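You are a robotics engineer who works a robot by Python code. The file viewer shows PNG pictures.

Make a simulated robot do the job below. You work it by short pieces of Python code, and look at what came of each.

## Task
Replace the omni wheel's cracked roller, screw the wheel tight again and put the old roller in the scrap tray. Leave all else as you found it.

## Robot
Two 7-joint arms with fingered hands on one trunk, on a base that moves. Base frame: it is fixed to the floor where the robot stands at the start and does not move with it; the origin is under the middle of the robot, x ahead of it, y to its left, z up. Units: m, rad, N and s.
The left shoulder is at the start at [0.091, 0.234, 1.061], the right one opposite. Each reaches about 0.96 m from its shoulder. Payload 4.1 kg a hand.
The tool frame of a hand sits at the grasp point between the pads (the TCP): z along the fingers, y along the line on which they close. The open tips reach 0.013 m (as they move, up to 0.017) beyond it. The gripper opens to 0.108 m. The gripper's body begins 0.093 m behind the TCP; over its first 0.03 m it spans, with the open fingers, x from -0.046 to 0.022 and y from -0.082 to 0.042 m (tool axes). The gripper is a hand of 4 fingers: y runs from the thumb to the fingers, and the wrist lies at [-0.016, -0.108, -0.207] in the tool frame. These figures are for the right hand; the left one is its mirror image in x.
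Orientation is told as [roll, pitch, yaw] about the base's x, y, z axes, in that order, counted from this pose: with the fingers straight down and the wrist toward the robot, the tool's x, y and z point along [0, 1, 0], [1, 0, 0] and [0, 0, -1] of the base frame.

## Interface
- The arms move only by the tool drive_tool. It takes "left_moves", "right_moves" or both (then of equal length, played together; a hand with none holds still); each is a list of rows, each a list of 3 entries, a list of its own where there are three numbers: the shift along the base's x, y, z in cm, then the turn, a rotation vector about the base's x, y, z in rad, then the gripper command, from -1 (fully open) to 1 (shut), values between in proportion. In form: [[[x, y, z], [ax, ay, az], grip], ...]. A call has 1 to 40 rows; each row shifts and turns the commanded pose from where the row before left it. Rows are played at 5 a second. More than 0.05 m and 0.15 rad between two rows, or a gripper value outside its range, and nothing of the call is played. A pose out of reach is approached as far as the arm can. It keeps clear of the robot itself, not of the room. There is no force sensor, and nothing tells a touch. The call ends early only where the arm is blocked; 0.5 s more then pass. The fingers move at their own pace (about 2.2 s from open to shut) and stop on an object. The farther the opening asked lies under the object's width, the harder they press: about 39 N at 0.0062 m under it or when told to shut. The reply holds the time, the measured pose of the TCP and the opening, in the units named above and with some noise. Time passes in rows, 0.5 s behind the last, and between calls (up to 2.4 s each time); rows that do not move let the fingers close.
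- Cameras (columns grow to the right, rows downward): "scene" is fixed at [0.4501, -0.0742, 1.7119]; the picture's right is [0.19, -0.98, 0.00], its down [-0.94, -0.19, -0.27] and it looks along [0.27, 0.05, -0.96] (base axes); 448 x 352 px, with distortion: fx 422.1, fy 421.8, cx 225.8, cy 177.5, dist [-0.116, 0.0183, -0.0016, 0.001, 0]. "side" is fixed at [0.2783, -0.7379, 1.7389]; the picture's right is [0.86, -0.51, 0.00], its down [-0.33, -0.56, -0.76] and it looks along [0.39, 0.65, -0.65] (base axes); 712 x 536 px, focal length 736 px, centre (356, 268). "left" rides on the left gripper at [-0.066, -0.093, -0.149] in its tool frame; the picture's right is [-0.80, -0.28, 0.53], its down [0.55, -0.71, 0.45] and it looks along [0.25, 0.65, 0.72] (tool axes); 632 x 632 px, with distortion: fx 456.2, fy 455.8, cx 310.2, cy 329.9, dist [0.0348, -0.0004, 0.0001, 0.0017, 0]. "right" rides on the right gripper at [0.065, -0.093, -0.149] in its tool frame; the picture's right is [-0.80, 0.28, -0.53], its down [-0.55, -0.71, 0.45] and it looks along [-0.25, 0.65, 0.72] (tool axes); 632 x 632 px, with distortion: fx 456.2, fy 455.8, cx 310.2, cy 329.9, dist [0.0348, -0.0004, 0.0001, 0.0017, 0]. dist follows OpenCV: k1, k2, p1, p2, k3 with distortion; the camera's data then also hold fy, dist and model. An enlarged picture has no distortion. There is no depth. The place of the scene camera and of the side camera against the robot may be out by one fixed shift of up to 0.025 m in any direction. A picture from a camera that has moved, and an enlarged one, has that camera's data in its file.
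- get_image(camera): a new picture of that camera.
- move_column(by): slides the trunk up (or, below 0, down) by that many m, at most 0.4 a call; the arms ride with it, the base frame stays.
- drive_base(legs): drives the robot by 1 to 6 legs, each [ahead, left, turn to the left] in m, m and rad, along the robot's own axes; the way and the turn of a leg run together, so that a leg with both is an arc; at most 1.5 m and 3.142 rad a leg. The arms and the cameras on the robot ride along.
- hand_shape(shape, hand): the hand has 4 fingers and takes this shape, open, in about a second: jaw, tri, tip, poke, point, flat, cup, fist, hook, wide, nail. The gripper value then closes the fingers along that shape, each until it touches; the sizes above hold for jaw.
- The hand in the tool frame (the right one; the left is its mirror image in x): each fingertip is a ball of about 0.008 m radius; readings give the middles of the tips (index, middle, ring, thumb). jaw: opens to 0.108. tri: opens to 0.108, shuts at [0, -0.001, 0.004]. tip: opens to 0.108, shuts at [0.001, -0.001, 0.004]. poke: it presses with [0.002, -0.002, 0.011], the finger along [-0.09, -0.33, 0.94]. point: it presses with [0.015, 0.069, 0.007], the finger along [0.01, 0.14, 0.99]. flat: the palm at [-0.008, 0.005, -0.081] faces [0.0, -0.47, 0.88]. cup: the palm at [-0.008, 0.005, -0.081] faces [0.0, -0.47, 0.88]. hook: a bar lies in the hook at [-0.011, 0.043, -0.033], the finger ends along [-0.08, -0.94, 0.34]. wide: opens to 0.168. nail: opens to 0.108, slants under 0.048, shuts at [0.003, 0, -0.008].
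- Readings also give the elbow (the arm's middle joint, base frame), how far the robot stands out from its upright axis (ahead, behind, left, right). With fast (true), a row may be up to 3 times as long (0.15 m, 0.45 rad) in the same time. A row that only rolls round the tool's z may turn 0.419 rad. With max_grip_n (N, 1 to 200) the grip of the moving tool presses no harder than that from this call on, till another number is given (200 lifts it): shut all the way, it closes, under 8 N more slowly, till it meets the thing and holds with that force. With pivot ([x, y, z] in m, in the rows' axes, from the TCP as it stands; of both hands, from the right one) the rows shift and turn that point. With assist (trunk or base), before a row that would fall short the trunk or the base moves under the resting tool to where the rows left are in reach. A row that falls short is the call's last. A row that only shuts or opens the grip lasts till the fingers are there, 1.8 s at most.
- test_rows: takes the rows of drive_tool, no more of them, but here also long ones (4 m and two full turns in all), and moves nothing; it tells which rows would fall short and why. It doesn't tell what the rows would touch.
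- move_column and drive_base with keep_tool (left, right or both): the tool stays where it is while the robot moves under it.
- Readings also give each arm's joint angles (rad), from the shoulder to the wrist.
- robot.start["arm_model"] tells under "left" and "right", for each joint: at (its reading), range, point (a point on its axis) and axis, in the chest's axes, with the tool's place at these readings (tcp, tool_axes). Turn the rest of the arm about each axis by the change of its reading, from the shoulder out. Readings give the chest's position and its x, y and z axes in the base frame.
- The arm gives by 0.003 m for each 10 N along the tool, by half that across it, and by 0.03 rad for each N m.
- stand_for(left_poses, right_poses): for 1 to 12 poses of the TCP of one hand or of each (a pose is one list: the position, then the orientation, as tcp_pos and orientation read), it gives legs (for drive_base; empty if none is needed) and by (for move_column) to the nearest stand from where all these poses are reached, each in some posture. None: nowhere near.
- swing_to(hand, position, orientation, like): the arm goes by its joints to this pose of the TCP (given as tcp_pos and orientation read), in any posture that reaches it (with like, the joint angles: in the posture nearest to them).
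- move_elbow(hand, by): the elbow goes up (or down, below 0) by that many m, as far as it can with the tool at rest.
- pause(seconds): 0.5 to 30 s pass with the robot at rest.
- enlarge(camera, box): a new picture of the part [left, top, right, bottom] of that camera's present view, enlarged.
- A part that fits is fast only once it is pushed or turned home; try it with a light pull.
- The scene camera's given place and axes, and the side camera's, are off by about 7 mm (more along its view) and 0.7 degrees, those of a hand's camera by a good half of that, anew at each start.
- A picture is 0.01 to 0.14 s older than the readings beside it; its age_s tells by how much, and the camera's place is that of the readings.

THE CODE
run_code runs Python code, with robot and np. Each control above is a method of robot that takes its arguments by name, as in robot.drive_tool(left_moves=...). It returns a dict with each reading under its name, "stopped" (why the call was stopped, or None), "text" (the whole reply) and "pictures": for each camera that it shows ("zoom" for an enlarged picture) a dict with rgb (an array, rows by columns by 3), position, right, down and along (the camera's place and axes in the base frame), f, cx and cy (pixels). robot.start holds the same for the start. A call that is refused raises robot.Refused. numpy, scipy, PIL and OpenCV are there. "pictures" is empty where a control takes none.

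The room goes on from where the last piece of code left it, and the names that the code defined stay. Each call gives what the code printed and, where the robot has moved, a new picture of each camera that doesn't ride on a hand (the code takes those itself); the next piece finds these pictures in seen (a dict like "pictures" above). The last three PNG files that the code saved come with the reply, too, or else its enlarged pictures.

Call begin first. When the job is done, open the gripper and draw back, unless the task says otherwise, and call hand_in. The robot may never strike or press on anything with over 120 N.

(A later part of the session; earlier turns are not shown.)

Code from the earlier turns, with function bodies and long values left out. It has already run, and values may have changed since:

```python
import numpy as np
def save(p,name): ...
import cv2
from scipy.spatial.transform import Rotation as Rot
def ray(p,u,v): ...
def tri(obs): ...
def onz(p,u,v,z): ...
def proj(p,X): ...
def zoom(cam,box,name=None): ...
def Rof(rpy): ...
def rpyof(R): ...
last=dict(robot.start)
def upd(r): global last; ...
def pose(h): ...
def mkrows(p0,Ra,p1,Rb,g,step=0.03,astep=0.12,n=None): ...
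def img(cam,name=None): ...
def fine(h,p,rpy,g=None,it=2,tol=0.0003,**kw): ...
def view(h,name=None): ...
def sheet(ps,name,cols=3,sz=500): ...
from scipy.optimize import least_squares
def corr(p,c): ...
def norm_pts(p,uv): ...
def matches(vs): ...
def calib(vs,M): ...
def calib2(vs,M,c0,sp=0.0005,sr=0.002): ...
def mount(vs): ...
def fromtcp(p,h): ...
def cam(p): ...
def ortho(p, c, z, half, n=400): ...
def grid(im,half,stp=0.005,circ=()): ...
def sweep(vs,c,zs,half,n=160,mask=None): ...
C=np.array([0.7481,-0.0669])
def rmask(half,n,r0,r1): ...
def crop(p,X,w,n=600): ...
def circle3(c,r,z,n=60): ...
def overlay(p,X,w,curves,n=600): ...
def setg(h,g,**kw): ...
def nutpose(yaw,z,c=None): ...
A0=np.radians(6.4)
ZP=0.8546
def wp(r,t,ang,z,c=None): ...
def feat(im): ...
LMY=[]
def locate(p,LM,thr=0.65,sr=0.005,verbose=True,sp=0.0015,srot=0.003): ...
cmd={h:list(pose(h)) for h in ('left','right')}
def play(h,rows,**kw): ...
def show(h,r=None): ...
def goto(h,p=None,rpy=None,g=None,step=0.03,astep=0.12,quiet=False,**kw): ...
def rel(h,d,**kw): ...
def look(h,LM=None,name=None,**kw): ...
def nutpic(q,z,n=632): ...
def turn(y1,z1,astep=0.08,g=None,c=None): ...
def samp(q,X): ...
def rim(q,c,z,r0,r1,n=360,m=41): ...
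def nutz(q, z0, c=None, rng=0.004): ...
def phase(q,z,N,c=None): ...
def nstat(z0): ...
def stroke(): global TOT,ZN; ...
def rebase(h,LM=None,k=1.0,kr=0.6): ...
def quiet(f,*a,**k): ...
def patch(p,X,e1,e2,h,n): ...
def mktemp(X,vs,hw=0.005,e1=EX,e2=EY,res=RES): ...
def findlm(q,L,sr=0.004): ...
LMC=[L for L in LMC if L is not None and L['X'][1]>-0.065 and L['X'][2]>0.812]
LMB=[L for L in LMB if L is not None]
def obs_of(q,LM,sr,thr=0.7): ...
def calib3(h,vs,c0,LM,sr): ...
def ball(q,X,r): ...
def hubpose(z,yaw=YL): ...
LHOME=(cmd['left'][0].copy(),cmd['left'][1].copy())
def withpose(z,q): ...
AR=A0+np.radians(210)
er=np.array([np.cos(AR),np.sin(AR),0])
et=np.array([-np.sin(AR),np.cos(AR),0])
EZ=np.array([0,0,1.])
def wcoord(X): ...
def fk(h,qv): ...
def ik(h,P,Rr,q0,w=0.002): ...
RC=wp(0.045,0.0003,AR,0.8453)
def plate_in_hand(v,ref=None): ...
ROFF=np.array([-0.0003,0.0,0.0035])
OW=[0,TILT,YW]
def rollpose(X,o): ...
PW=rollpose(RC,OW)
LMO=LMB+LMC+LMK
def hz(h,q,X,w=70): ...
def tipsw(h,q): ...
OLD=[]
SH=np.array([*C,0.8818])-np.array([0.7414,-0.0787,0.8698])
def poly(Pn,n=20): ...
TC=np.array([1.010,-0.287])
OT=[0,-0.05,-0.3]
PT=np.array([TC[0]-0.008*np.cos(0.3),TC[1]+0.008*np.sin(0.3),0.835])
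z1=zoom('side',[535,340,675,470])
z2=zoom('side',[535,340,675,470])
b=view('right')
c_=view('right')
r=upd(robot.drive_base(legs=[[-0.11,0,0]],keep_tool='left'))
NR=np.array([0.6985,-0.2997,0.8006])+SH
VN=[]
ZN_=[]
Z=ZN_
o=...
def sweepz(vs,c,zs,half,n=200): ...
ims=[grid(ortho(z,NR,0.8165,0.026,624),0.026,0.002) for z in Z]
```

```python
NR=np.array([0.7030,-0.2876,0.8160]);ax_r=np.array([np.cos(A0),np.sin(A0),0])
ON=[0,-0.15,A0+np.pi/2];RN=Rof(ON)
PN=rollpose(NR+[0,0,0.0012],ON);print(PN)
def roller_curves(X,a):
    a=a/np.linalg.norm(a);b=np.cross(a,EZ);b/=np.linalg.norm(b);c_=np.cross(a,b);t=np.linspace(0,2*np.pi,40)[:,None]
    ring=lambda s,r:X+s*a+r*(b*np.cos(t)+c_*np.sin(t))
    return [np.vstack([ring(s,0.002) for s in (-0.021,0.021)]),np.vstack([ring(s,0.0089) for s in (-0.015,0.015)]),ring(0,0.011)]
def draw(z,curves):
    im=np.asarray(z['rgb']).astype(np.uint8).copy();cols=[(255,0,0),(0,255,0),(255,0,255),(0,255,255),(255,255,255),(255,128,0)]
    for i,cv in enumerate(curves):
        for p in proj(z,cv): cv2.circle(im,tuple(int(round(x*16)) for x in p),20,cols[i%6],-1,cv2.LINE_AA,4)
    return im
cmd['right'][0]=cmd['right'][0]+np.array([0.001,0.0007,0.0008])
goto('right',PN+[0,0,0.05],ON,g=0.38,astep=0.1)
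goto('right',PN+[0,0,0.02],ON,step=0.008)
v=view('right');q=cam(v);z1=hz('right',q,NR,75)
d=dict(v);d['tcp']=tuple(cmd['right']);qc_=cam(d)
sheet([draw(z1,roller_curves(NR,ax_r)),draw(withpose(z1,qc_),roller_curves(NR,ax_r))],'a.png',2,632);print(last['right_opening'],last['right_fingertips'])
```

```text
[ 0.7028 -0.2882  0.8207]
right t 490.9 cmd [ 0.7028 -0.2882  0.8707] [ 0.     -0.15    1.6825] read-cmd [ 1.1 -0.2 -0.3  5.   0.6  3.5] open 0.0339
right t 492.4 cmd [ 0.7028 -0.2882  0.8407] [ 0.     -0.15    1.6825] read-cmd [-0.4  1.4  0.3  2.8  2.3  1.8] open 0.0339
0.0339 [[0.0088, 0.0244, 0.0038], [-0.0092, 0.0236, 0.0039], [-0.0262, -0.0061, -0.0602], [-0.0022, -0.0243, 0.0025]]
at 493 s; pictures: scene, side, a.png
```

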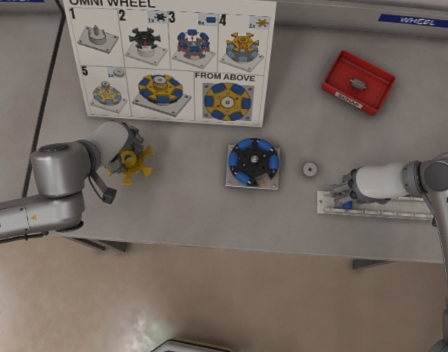

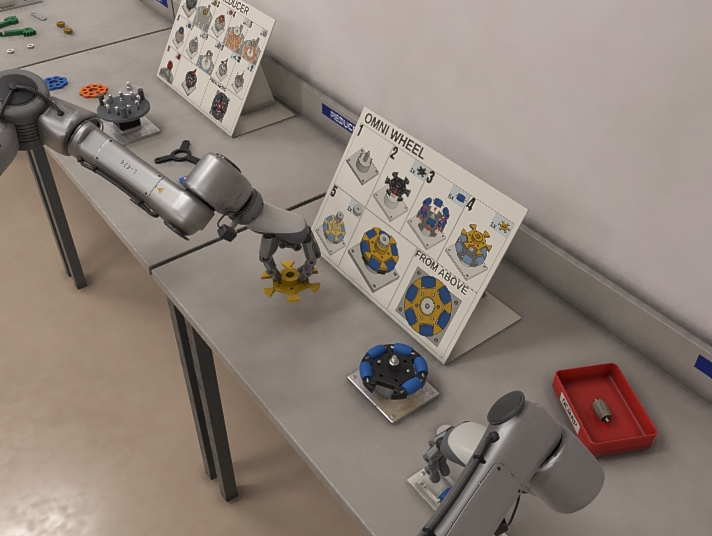

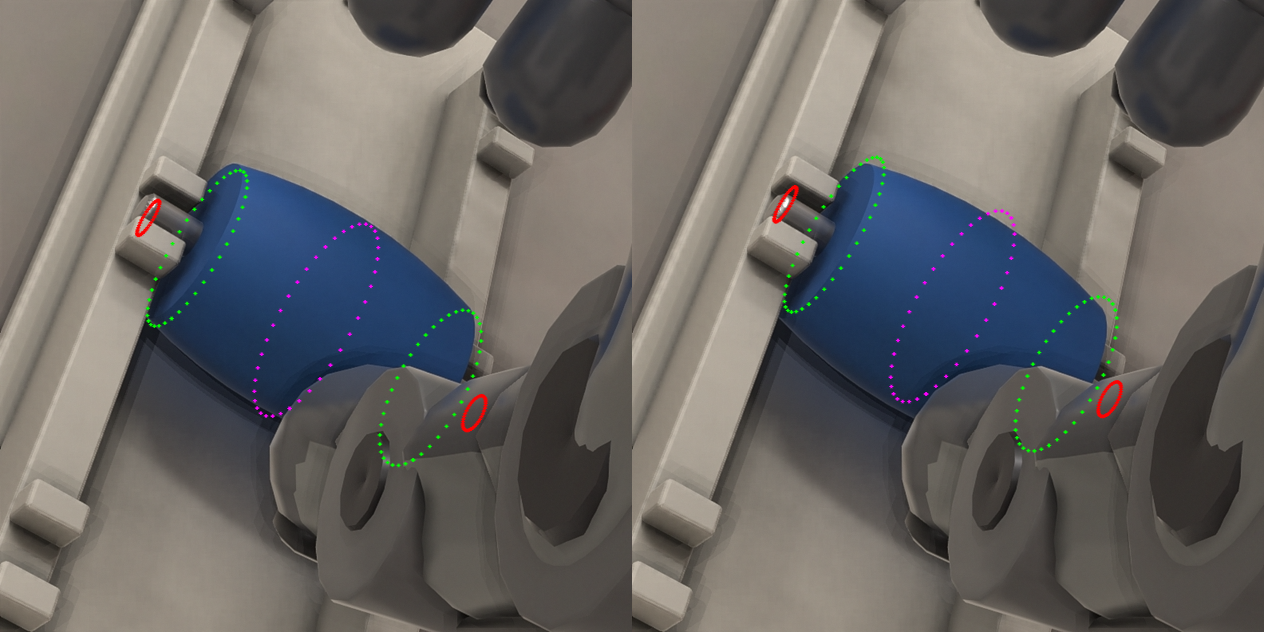

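```python
cmd['right'][0]=cmd['right'][0]+np.array([0.0004,0.0006,0.0003])
goto('right',PN+[0,0,0.006],ON,step=0.005)
goto('right',PN,ON,step=0.002)
def cmdcam(v):
    d=dict(v);d['tcp']=(cmd[v['h']][0].copy(),v['tcp'][1]);return cam(d)
v=view('right');q=cmdcam(v);z1=hz('right',q,NR,75);im1=draw(z1,roller_curves(NR,ax_r))
setg('right',1,max_grip_n=8);upd(robot.pause(seconds=0.6));print(last['right_opening'],last['right_fingertips'])
v=view('right');q=cmdcam(v);z2=hz('right',q,NR,75)
sheet([im1,draw(z2,roller_curves(NR,ax_r))],'a.png',2,632)
```

```text
right t 494.0 cmd [ 0.7028 -0.2882  0.8267] [ 0.     -0.15    1.6825] read-cmd [ 0.1 -0.  -1.4  2.8  2.3  1.8] open 0.0339
right t 495.3 cmd [ 0.7028 -0.2882  0.8207] [ 0.     -0.15    1.6825] read-cmd [-0.5  1.1 -1.3  2.8  2.3  1.8] open 0.0339
0.0163 [[0.0085, 0.0153, 0.0043], [-0.0099, 0.0149, 0.0038], [-0.0272, -0.007, -0.0665], [0.0002, -0.0177, 0.0027]]
at 498 s; pictures: scene, side, a.png
```

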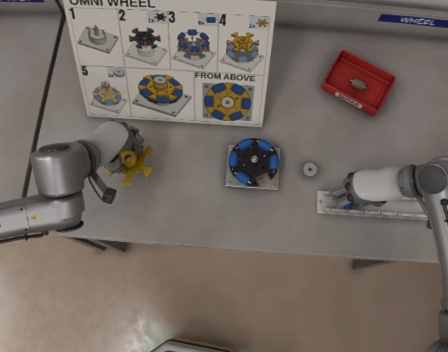

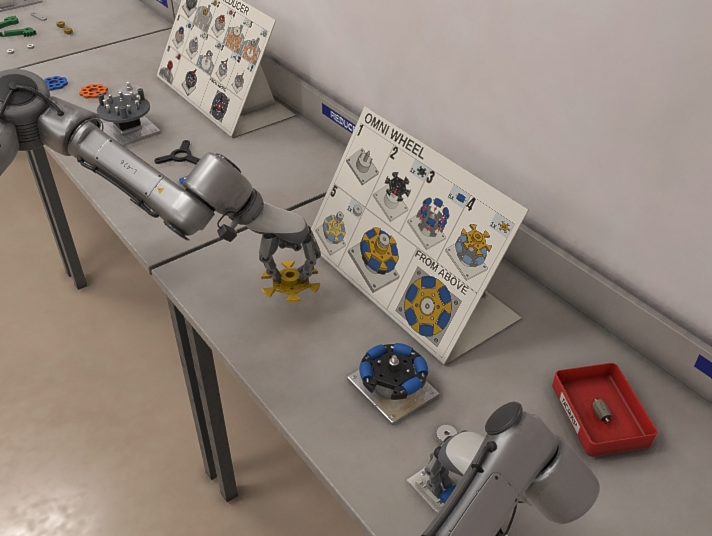

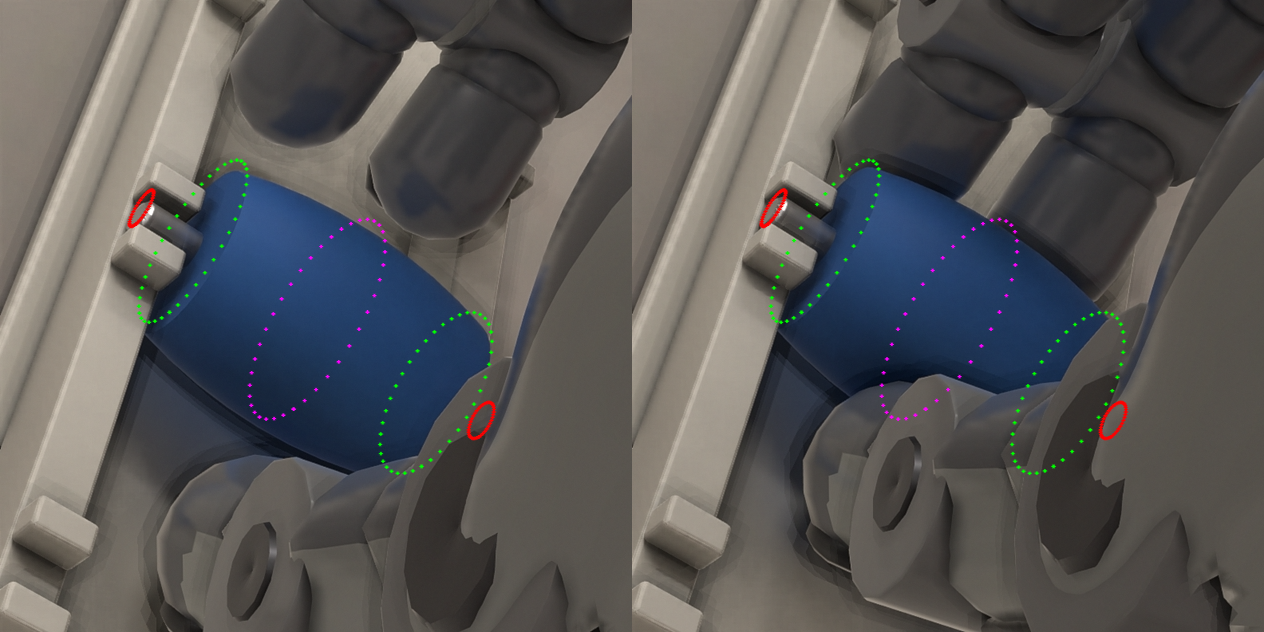

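```python
rel('right',[0,0,0.008],step=0.002);print(last['right_opening'])
rel('right',[0,0,0.02],step=0.005);print(last['right_opening'],last['right_fingertips'])
v=view('right');q=cam(v);z=hz('right',q,q['tcp'][0]+q['tcp'][1]@ROFF)
sheet([z,OLD[-1][1]],'a.png',2,632)
```

```text
right t 499.7 cmd [ 0.7028 -0.2882  0.8287] [ 0.     -0.15    1.6825] read-cmd [-1.5 -0.8 -1.2  2.8  2.3  1.8] open 0.0163
0.0163
right t 501.2 cmd [ 0.7028 -0.2882  0.8487] [ 0.     -0.15    1.6825] read-cmd [ 1.2 -0.2 -1.1  3.   0.3  1.5] open 0.016
0.016 [[0.0085, 0.0153, 0.0043], [-0.0096, 0.0157, 0.0049], [-0.0262, -0.0043, -0.0698], [-0.001, -0.0179, 0.0028]]
at 502 s; pictures: scene, side, a.png
```

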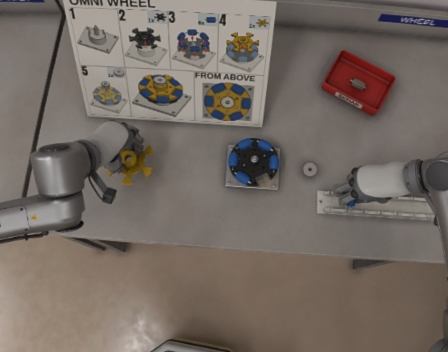

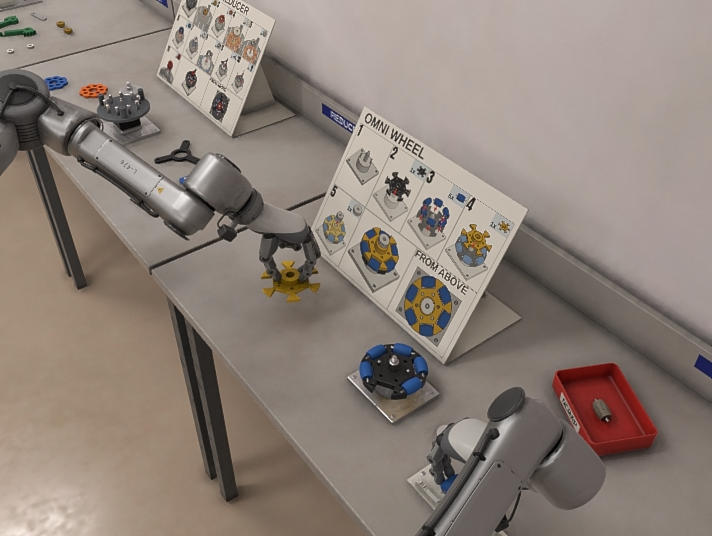

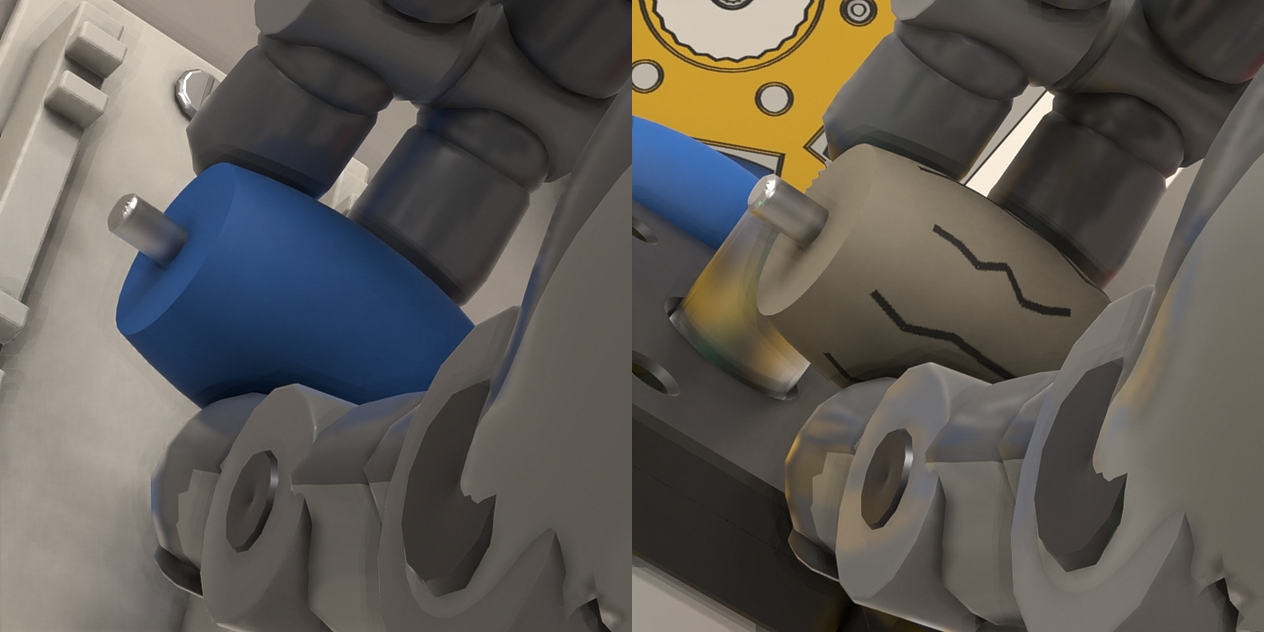

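```python
rel('right',[0,0,0.06],step=0.015)
goto('right',PW+[-0.01,-0.02,0.06],OW,step=0.02,astep=0.08)
goto('left',[0.66,0.085,0.89],[0,0,-0.6],step=0.015,astep=0.05)
goto('right',PW+[0,0,0.03],OW,step=0.01);rebase('right',LMO)
goto('right',PW+[0,0,0.014],OW,step=0.005);qr=rebase('right',LMO,k=0.7)
ql=look('left',LMO)
XR=qr['tcp'][0]+qr['tcp'][1]@ROFF
zr=hz('right',qr,RC+[0,0,0.008],65);zl=hz('left',ql,RC+[0,0,0.008],55)
def slot_curves():
    f=lambda pts:poly(np.array([wp(r,t,AR,0.8477) for r,t in pts]),25)
    return [np.vstack([f([(0.0417,-0.0221),(0.0483,-0.0221),(0.0483,-0.0160),(0.0417,-0.0160)]),f([(0.0417,0.0232),(0.0483,0.0232),(0.0483,0.0166),(0.0417,0.0166)])])]
sheet([draw(zr,roller_curves(XR,et)+slot_curves()),draw(zl,roller_curves(XR,et)+slot_curves()),qr,ql],'a.png',2,632)
```

```text
right t 503.0 cmd [ 0.7028 -0.2882  0.9087] [ 0.     -0.15    1.6825] read-cmd [-0.2 -0.4 -0.4  3.   0.3  1.5] open 0.017
right t 506.9 cmd [ 0.6999 -0.1151  0.9078] [-0.     -0.78    0.6353] read-cmd [ 0.  -0.1 -1.9  6.3  4.6  2.4] open 0.0168
left t 509.3 cmd [0.66  0.085 0.89 ] [ 0.   0.  -0.6] read-cmd [-0.5  1.7  0.8  0.3  5.8  2. ] open 0.0273
right t 510.6 cmd [ 0.7099 -0.0951  0.8778] [-0.     -0.78    0.6353] read-cmd [-0.3 -0.3 -2.1  5.1  5.   2.7] open 0.0171
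   true-cmd [ 0.05 -0.63 -1.17] [3.6 6.8 4.6] true-read [ 1.25 -0.4   0.72]
right t 512.2 cmd [ 0.7099 -0.0951  0.8618] [-0.     -0.78    0.6353] read-cmd [ 0.6 -0.5  0.  -4.  -3.   2.8] open 0.0171
   true-cmd [-0.51  0.01 -0.32] [-2.4 -4.2  3.3] true-read [-1.01  0.65 -0.53]
   true-cmd [-0.26 -0.38  1.02] [0.2 5.5 1.6] true-read [ 0.24 -2.18  0.32]
at 513 s; pictures: scene, side, a.png
```

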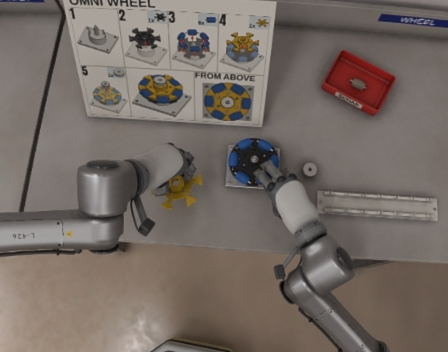

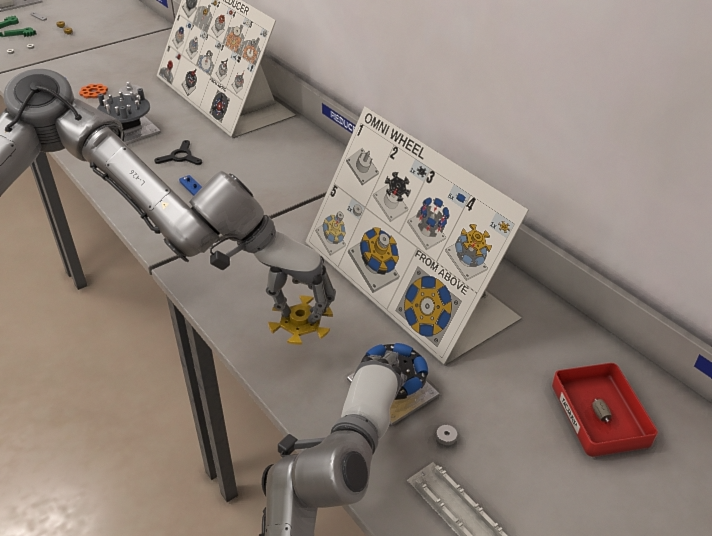

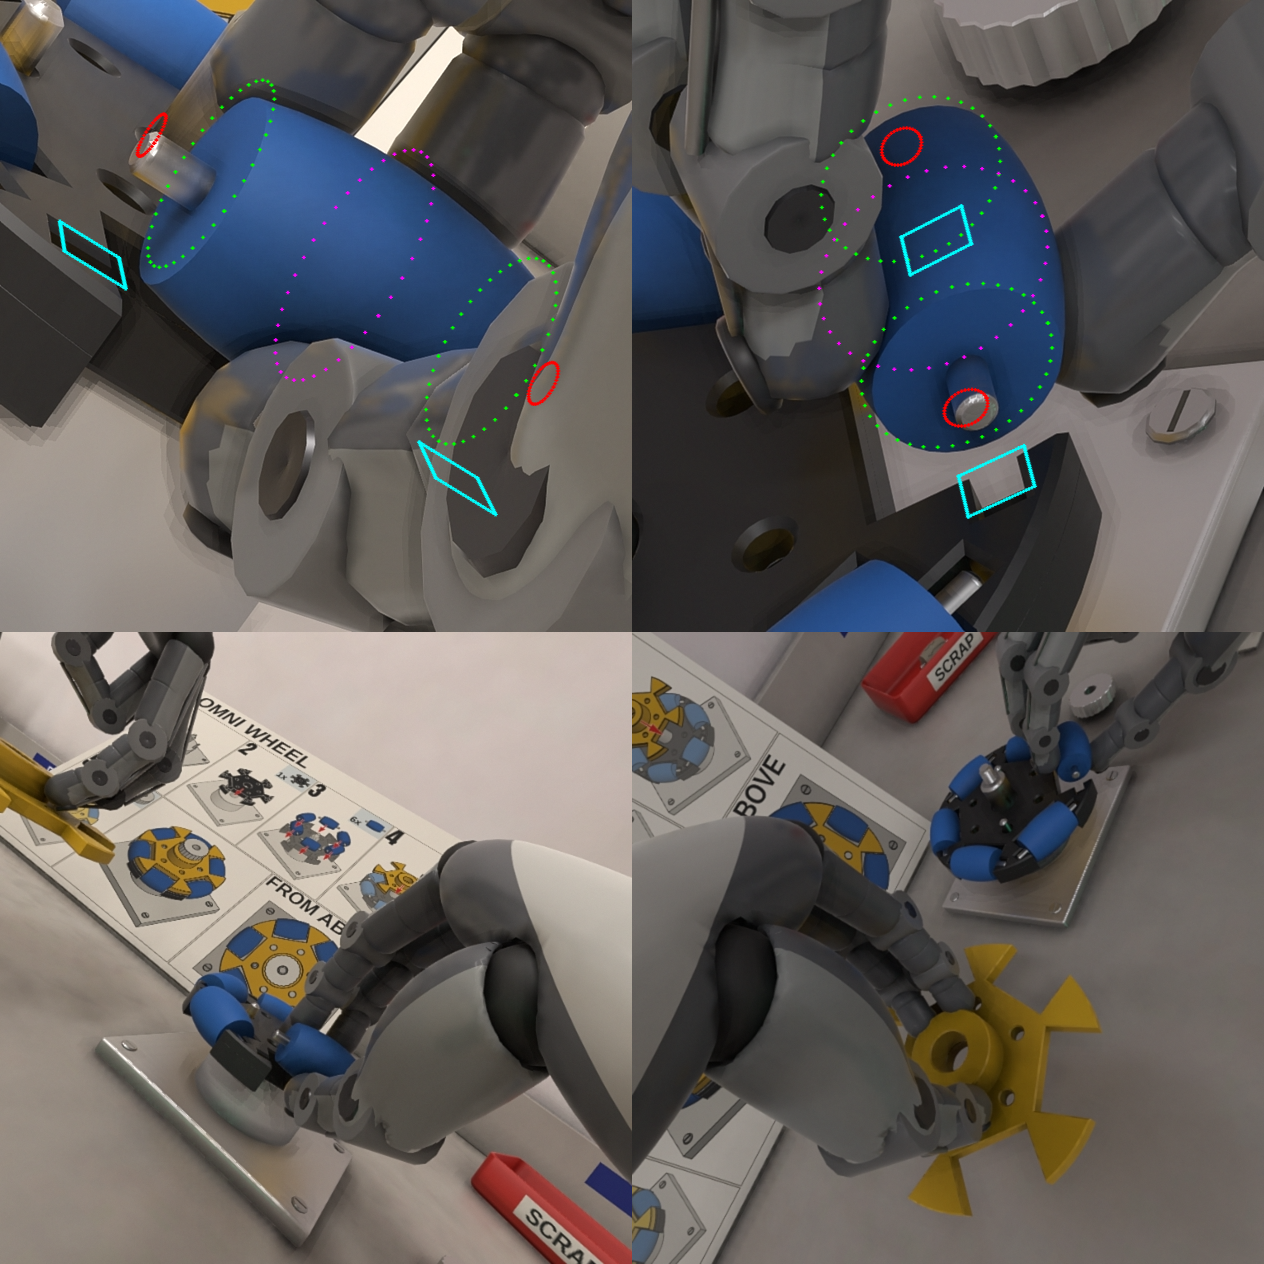

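```python
def bluecont(z,X):
    im=np.asarray(z['rgb']).astype(float);m=((im[...,2]-im[...,0])/(im.sum(2)+20)>0.2).astype(np.uint8)
    m=cv2.morphologyEx(m,cv2.MORPH_OPEN,np.ones((3,3)))
    n,lab=cv2.connectedComponents(m);u,v=proj(z,X+[0,0,0.003])[0]
    ys,xs=np.nonzero(m);k=np.argmin((xs-u)**2+(ys-v)**2);mm=(lab==lab[ys[k],xs[k]]).astype(np.uint8)
    c_=max(cv2.findContours(mm,cv2.RETR_EXTERNAL,cv2.CHAIN_APPROX_NONE)[0],key=len)[:,0]
    return c_[::6].astype(float)
def sil(z,pts,X,a):
    d=np.array([ray(z,*p)[1] for p in pts]);o=np.array(z['position'])
    t=((X-o)@d.T)[:,None]+np.linspace(-0.02,0.02,161)[None];Pp=o+d[:,None]*t[...,None]-X
    s_=Pp@a;r=np.linalg.norm(Pp-s_[...,None]*a,axis=2)
    rr=np.sqrt(0.056**2-np.clip(s_,-0.02,0.02)**2)-0.045
    return np.maximum(r-rr,abs(s_)-0.015).min(1)
def fitroller(zs,X0,ends=()):
    cs=[bluecont(z,X0) for z in zs]
    def mk(x):
        a=et+x[3]*er+x[4]*EZ;return X0+x[0]*er+x[1]*et+x[2]*EZ,a/np.linalg.norm(a)
    def res(x):
        X,a=mk(x);r=[sil(z,c_,X,a) for z,c_ in zip(zs,cs)]
        for z,uv in ends: r+= [(proj(z,X-0.021*a)[0]-uv)*np.linalg.norm(X-z['position'])/z['f']]*6
        return np.concatenate(r)*1000
    x=np.zeros(5)
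    for fs in (1,0.3,0.12): x=least_squares(res,x,loss='cauchy',f_scale=fs,x_scale=[.001]*3+[.03]*2,diff_step=None).x
    X,a=mk(x);print('roller r,t,z',wcoord(X),'tilt r,z',x[3:],'med',np.median(abs(res(x))),'ends',wcoord(X-0.021*a),wcoord(X+0.021*a));return X,a
X,a=fitroller([zr,zl],XR,[(zr,(143,151)),(zl,(344,412))])
X2,a2=fitroller([zr,zl],XR)
sheet([draw(zr,roller_curves(X,a)),draw(zl,roller_curves(X,a))],'a.png',2,632)
print(qr['tcp'][1].T@(X-qr['tcp'][0]))
```

```text
roller r,t,z [0.0457 0.0006 0.8571] tilt r,z [-0.0195 -0.0341] med 0.1896578985032477 ends [ 0.0461 -0.0203  0.8579] [0.0453 0.0216 0.8564]
roller r,t,z [0.0457 0.0008 0.8571] tilt r,z [-0.0204 -0.0341] med 0.22295305272056892 ends [ 0.0461 -0.0202  0.8578] [0.0453 0.0217 0.8564]
[-0.0009 -0.0015  0.0046]
at 513 s; pictures: a.png
```

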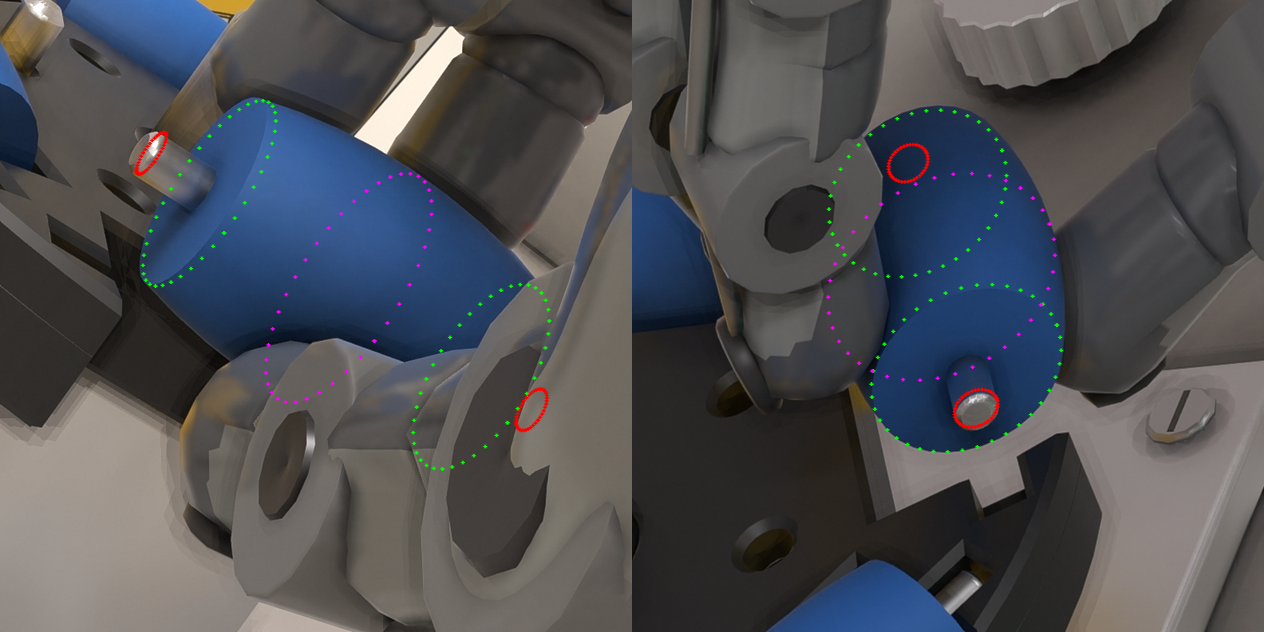

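```python
def bright(z,g=0.5):
    d=dict(z);d['rgb']=(255*(np.asarray(z['rgb'])/255.)**g).astype(np.uint8);return d
def fixroller(X,a,Xt,k=1.0,kr=0.8):
    rv=np.cross(a,et)*kr;Rr=Rot.from_rotvec(rv).as_matrix()
    P,R=cmd['right'];Pn=X+Rr@(P-X)+k*(Xt-X)
    return goto('right',Pn,rpyof(Rr@R),step=0.002,astep=0.02)
fixroller(X,a,wp(0.045,0.0003,AR,0.8525))
def twoviews():
    qr=look('right',LMO);ql=look('left',LMO)
    zr=hz('right',qr,RC+[0,0,0.004]-0.008*et,55);zl=hz('left',ql,RC+[0,0,0.004]-0.005*et,53)
    return qr,zr,zl
qr,zr,zl=twoviews()
X,a=fitroller([zr,zl],qr['tcp'][0]+qr['tcp'][1]@np.array([-0.0009,-0.0015,0.0046]))
def marks(): return [np.array([wp(r,t,AR,0.8477) for r,t in ((0.0417,-0.0221),(0.0483,-0.0221),(0.0483,-0.0160),(0.0417,-0.0160),(0.0323,-0.016))]),circle3(wp(0.0217,-0.0121,AR,0),0.0036,0.8477,16)]
sheet([draw(bright(zr),marks()),draw(bright(zl),marks())],'a.png',2,700)
```

```text
right t 514.3 cmd [ 0.7098 -0.0942  0.8569] [-0.0421 -0.7809  0.6514] read-cmd [ 0.7 -0.1 -0.5 -1.7  1.1 -1. ] open 0.0167
   true-cmd [-0.26 -0.14  0.73] [-1.5  0.6  1. ] true-read [-1.43 -0.16 -0.78]
   true-cmd [-0.3  -0.06  0.95] [0.2 5.  0.5] true-read [ 0.2  -1.86  0.25]
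roller r,t,z [ 0.0451 -0.0001  0.8531] tilt r,z [-0.0092 -0.0039] med 0.7105690407051782 ends [ 0.0453 -0.0211  0.8532] [0.0449 0.0209 0.853 ]
at 515 s; pictures: scene, side, a.png
```

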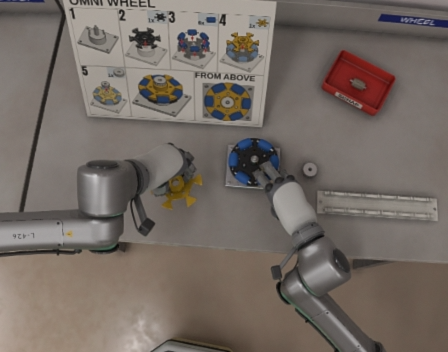

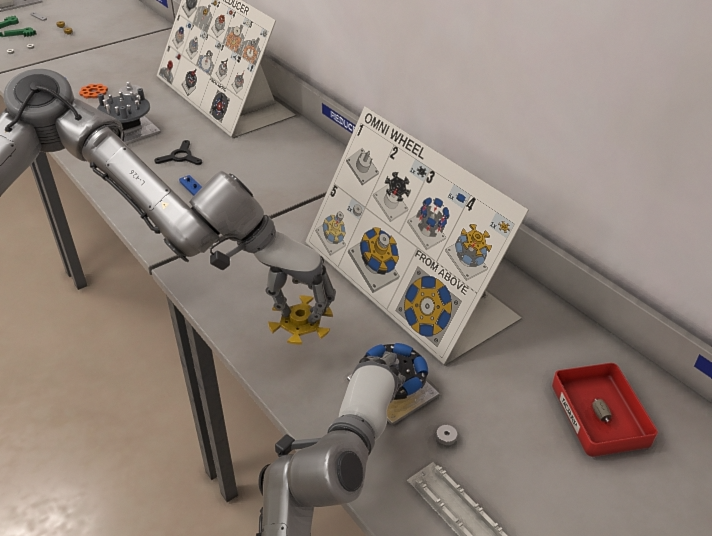

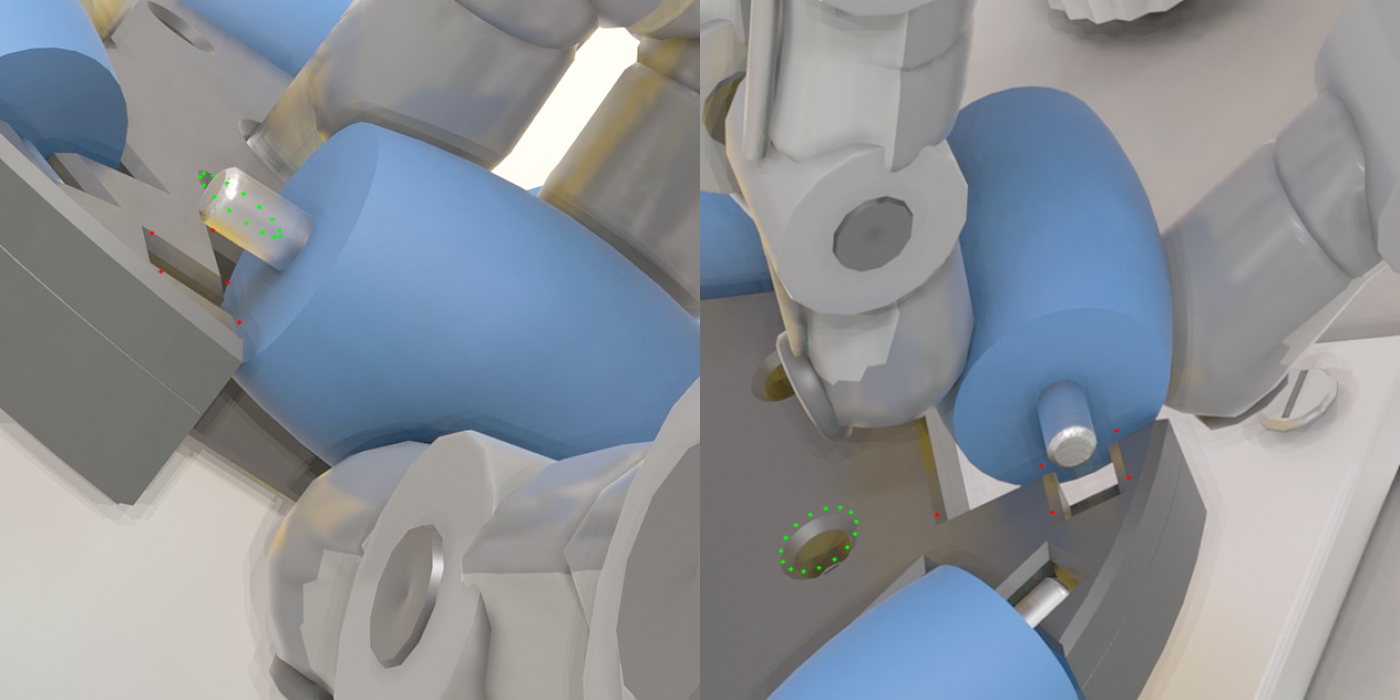

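```python
ims=[]
for dz in (-0.004,-0.0032):
    rel('right',np.array([0,0,dz])-0.0001*et,step=0.001)
    qr,zr,zl=twoviews()
    X,a=fitroller([zr,zl],qr['tcp'][0]+qr['tcp'][1]@np.array([-0.0009,-0.0015,0.0046]));ims+=[bright(zr,0.7),bright(zl,0.7)]
    print(last['right_fingertips'])
sheet(ims,'a.png',2,632)
```

```text
right t 516.9 cmd [ 0.7098 -0.0941  0.8529] [-0.0421 -0.7809  0.6514] read-cmd [-0.8 -0.3  0.1 -1.7  1.1  0. ] open 0.0164
   true-cmd [-0.53 -0.4   1.1 ] [-1.1  0.3  0.8] true-read [ 0.24 -0.24  0.89]
   true-cmd [-0.31 -0.07  0.93] [0.2 5.  0.5] true-read [ 0.19 -1.87  0.23]
roller r,t,z [0.0452 0.0022 0.8494] tilt r,z [-0.0603 -0.0687] med 1.0528693300504641 ends [ 0.0465 -0.0187  0.8508] [0.0439 0.0231 0.8479]
[[0.01, 0.0157, 0.0041], [-0.0093, 0.0148, 0.0045], [-0.0269, -0.0039, -0.0706], [-0.0004, -0.0184, 0.0032]]
right t 519.2 cmd [ 0.7097 -0.0941  0.8497] [-0.0421 -0.7809  0.6514] read-cmd [-1.   0.4 -0.3 -1.  -0.9  0.3] open 0.0171
   true-cmd [-0.9  -0.15  0.14] [-1.4  0.4 -0.6] true-read [ 0.21 -0.51  0.43]
   true-cmd [-0.29 -0.05  0.91] [0.2 5.  0.5] true-read [ 0.21 -1.85  0.21]
roller r,t,z [0.0454 0.0019 0.8452] tilt r,z [-0.0709 -0.0841] med 1.3123778385658262 ends [ 0.0468 -0.0189  0.847 ] [0.0439 0.0228 0.8435]
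[[0.01, 0.0157, 0.0041], [-0.0097, 0.0157, 0.0048], [-0.0269, -0.0039, -0.0706], [0.0, -0.0186, 0.0031]]
at 520 s; pictures: scene, side, a.png
```

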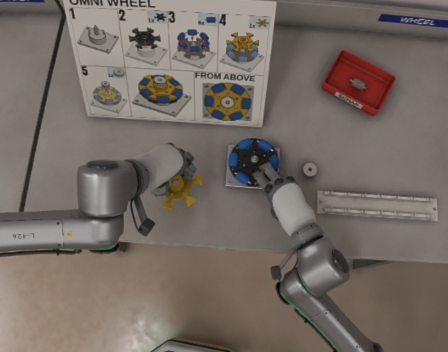

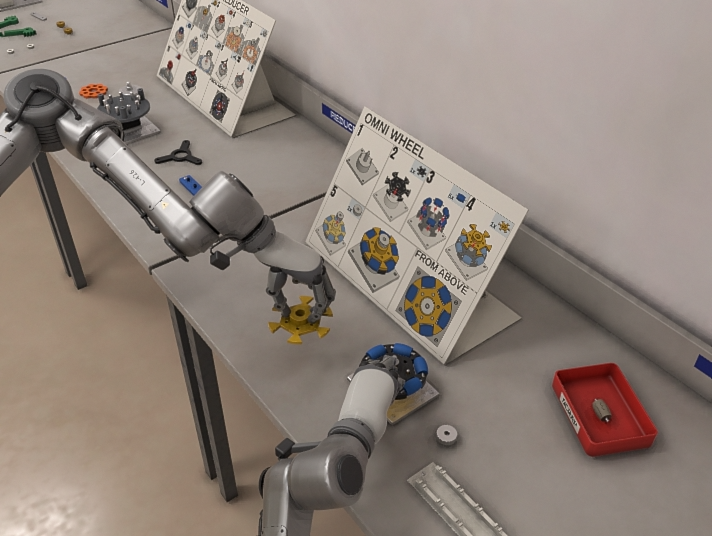

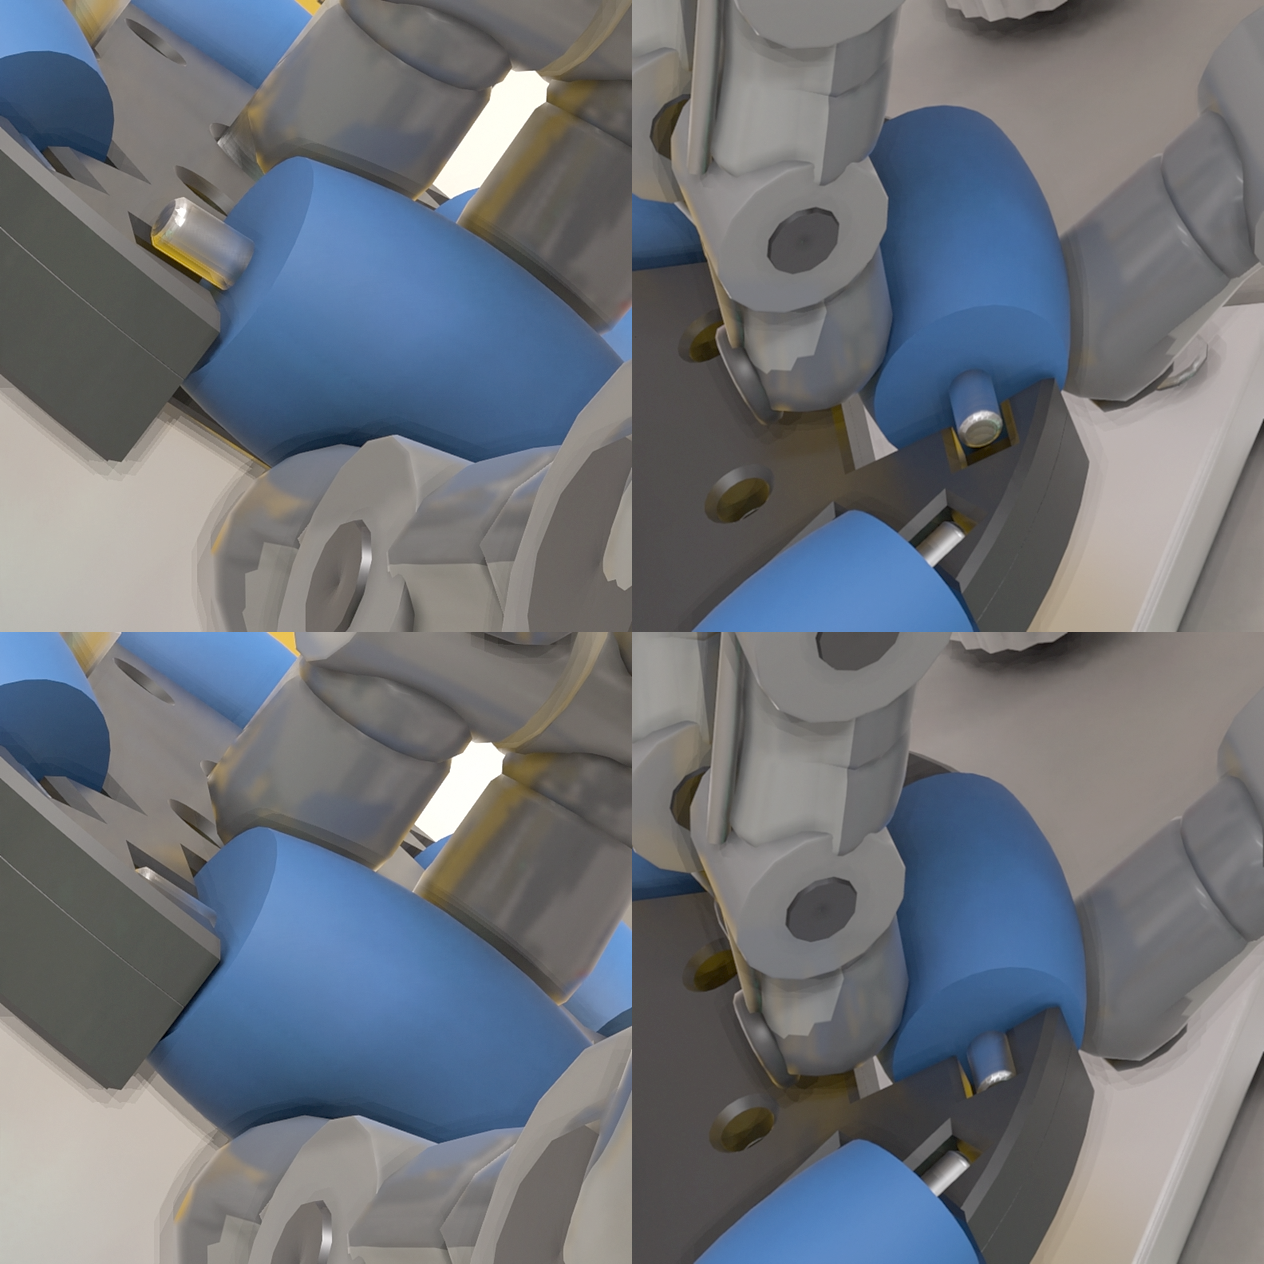

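```python
rel('right',[0,0,-0.0005])
setg('right',0.36);qr,zr,zl=twoviews();ims=[bright(zr,0.7),bright(zl,0.7)]
rel('right',-cmd['right'][1][:,2]*0.04,step=0.005)
rel('right',[0,0,0.04],step=0.015)
goto('right',[0.72,-0.115,0.925],[0,0,0],astep=0.1,step=0.02)
q=look('right',LMO);ims+=[bright(hz('right',q,wp(0.04,0,AR,0.848),60),0.7),bright(hz('right',q,[*C,0.848],130),0.7)]
sheet(ims,'a.png',2,632)
```

```text
right t 520.9 cmd [ 0.7097 -0.0941  0.8492] [-0.0421 -0.7809  0.6514] read-cmd [-1.   0.1  0.2 -1.6 -0.1  1.3] open 0.0174
   true-cmd [-0.5  -0.79  0.79] [-1.4  0.9  1.2] true-read [ 0.51 -0.85  0.58]
   true-cmd [-0.23 -0.06  1.03] [0.4 5.4 0.4] true-read [ 0.27 -1.86  0.33]
right t 525.9 cmd [ 0.6863 -0.1098  0.8776] [-0.0421 -0.7809  0.6514] read-cmd [-1.7 -0.6 -0.1 -1.6 -0.1  1.3] open 0.0344
right t 527.0 cmd [ 0.6863 -0.1098  0.9176] [-0.0421 -0.7809  0.6514] read-cmd [-0.6 -0.7 -1.1 -2.2  0.7  0.3] open 0.0344
right t 529.5 cmd [ 0.72  -0.115  0.925] [ 0.  0. -0.] read-cmd [ 0.5  0.1  0.1 -2.   4.  -1. ] open 0.0344
   true-cmd [0.31 0.79 0.4 ] [-1.6  4.2 -1.8] true-read [-0.19  0.59  0.1 ]
at 530 s; pictures: scene, side, a.png
```

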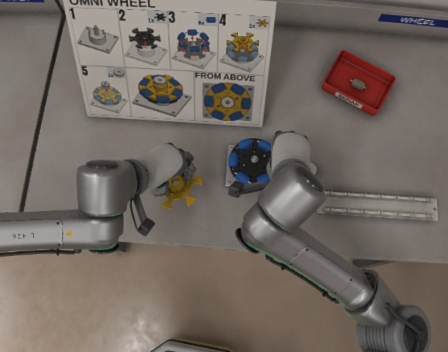

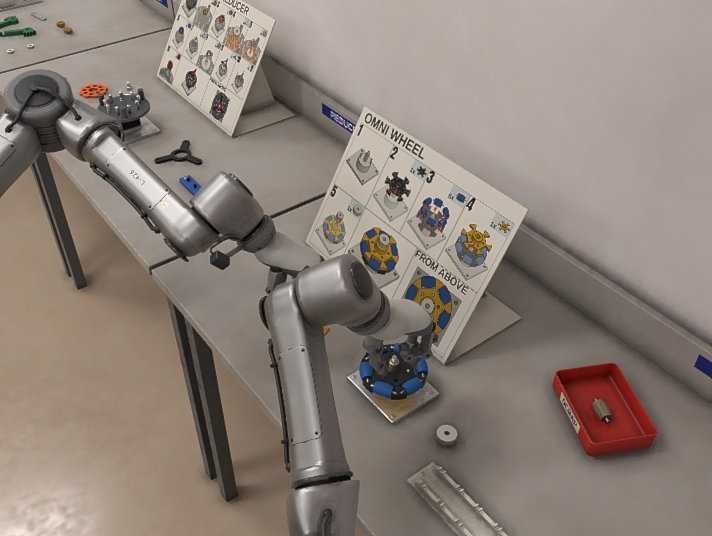

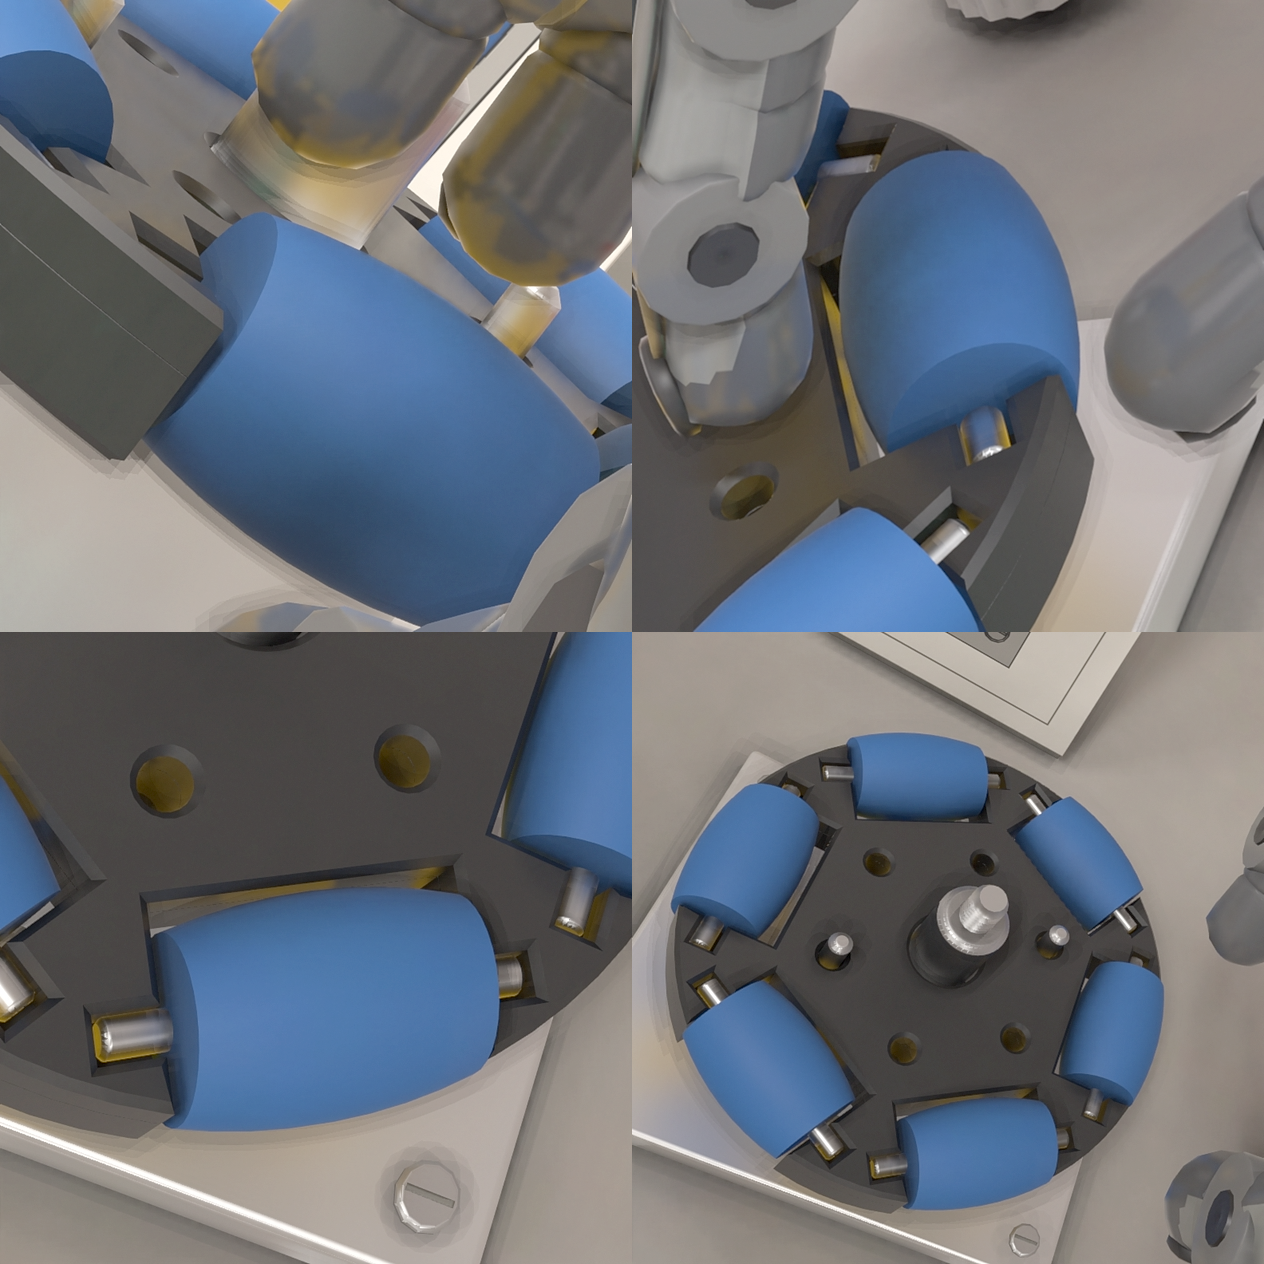

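```python
goto('right',[0.70,-0.22,0.92],[0.0,-0.30,0.55],step=0.02)
goto('left',[0.68,0.06,0.925],[0,0,-0.3],step=0.012,astep=0.05)
goto('left',[LHOME[0][0],LHOME[0][1],0.92],[0,0,-0.3],step=0.012)
goto('left',[LHOME[0][0],LHOME[0][1],0.905],step=0.005)
def movecam(q,x,c0):
    # camera as seen from the plate's own frame; plate moved by x (shift, rotvec about c0)
    Rr=Rot.from_rotvec(x[3:]).as_matrix();d=dict(q)
    d['position']=c0+Rr.T@(q['position']-c0-x[:3])
    for k in ('right','down','along'): d[k]=Rr.T@q[k]
    return d
C0=np.array([*C,ZP])
def fitplate(qs,x0,sr=0.004):
    x=np.array(x0,float)
    for s_ in (sr,0.002,0.001):
        OB=[obs_of(movecam(q,x,C0),LMY,s_,0.6) for q in qs]
        def r1(x): return np.concatenate([(proj(movecam(q,x,C0),np.array([o[0] for o in ob]))-np.array([o[1] for o in ob])).ravel() for q,ob in zip(qs,OB) if ob])
        for fs in (2,0.5): x=least_squares(r1,x,loss='cauchy',f_scale=fs,x_scale=[.001]*3+[.02]*3).x
    print('plate shift mm',np.round(x[:3]*1000,2),'rot mrad',np.round(x[3:]*1000,1),[len(o) for o in OB],'med',np.median(abs(r1(x))).round(2));return x
LMF=LMB+LMC
qr=look('right',LMF);ql=look('left',LMF)
x=fitplate([qr,ql],[0,0,0.905-0.8705,0,0,0])
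def plate_curves(x):
    Rr=Rot.from_rotvec(x[3:]).as_matrix();f=lambda P:(P-C0)@Rr.T+C0+x[:3]
    return [f(np.array([L['X'] for L in LMY])),f(circle3(C,0.0175,0.8665)),f(circle3(C,0.0088,0.8665))]
zr=hz('right',qr,C0+[0,0,0.02],125);zl=hz('left',ql,C0+[0,0,0.03],150)
sheet([draw(zr,plate_curves(x)),draw(zl,plate_curves(x)),qr,ql],'a.png',2,632)
```

```text
right t 531.7 cmd [ 0.7  -0.22  0.92] [-0.   -0.3   0.55] read-cmd [-0.9  1.8  0.3  4.  -1.1 -3.1] open 0.0344
left t 534.4 cmd [0.68  0.06  0.925] [ 0.   0.  -0.3] read-cmd [-1.4  1.2  0.1 -0.1  6.3 -2. ] open 0.0269
left t 537.4 cmd [ 0.7472 -0.0671  0.92  ] [ 0.   0.  -0.3] read-cmd [-2.1  1.3  1.8 -2.5 -1.3 -1. ] open 0.0276
left t 538.7 cmd [ 0.7472 -0.0671  0.905 ] [ 0.   0.  -0.3] read-cmd [-1.8 -0.2  1.1 -2.5 -1.3 -1. ] open 0.0272
   true-cmd [-0.97  1.84  0.62] [ 2.9 -0.8 -5.9] true-read [-0.37  0.44  0.52]
   true-cmd [-0.56  0.36  0.23] [-3.8 -1.8 -1.6] true-read [ 1.13  0.32 -0.87]
plate shift mm [-1.62  0.69 36.2 ] rot mrad [ 0.4 20.2 45.2] [5, 10] med 0.39
at 540 s; pictures: scene, side, a.png
```

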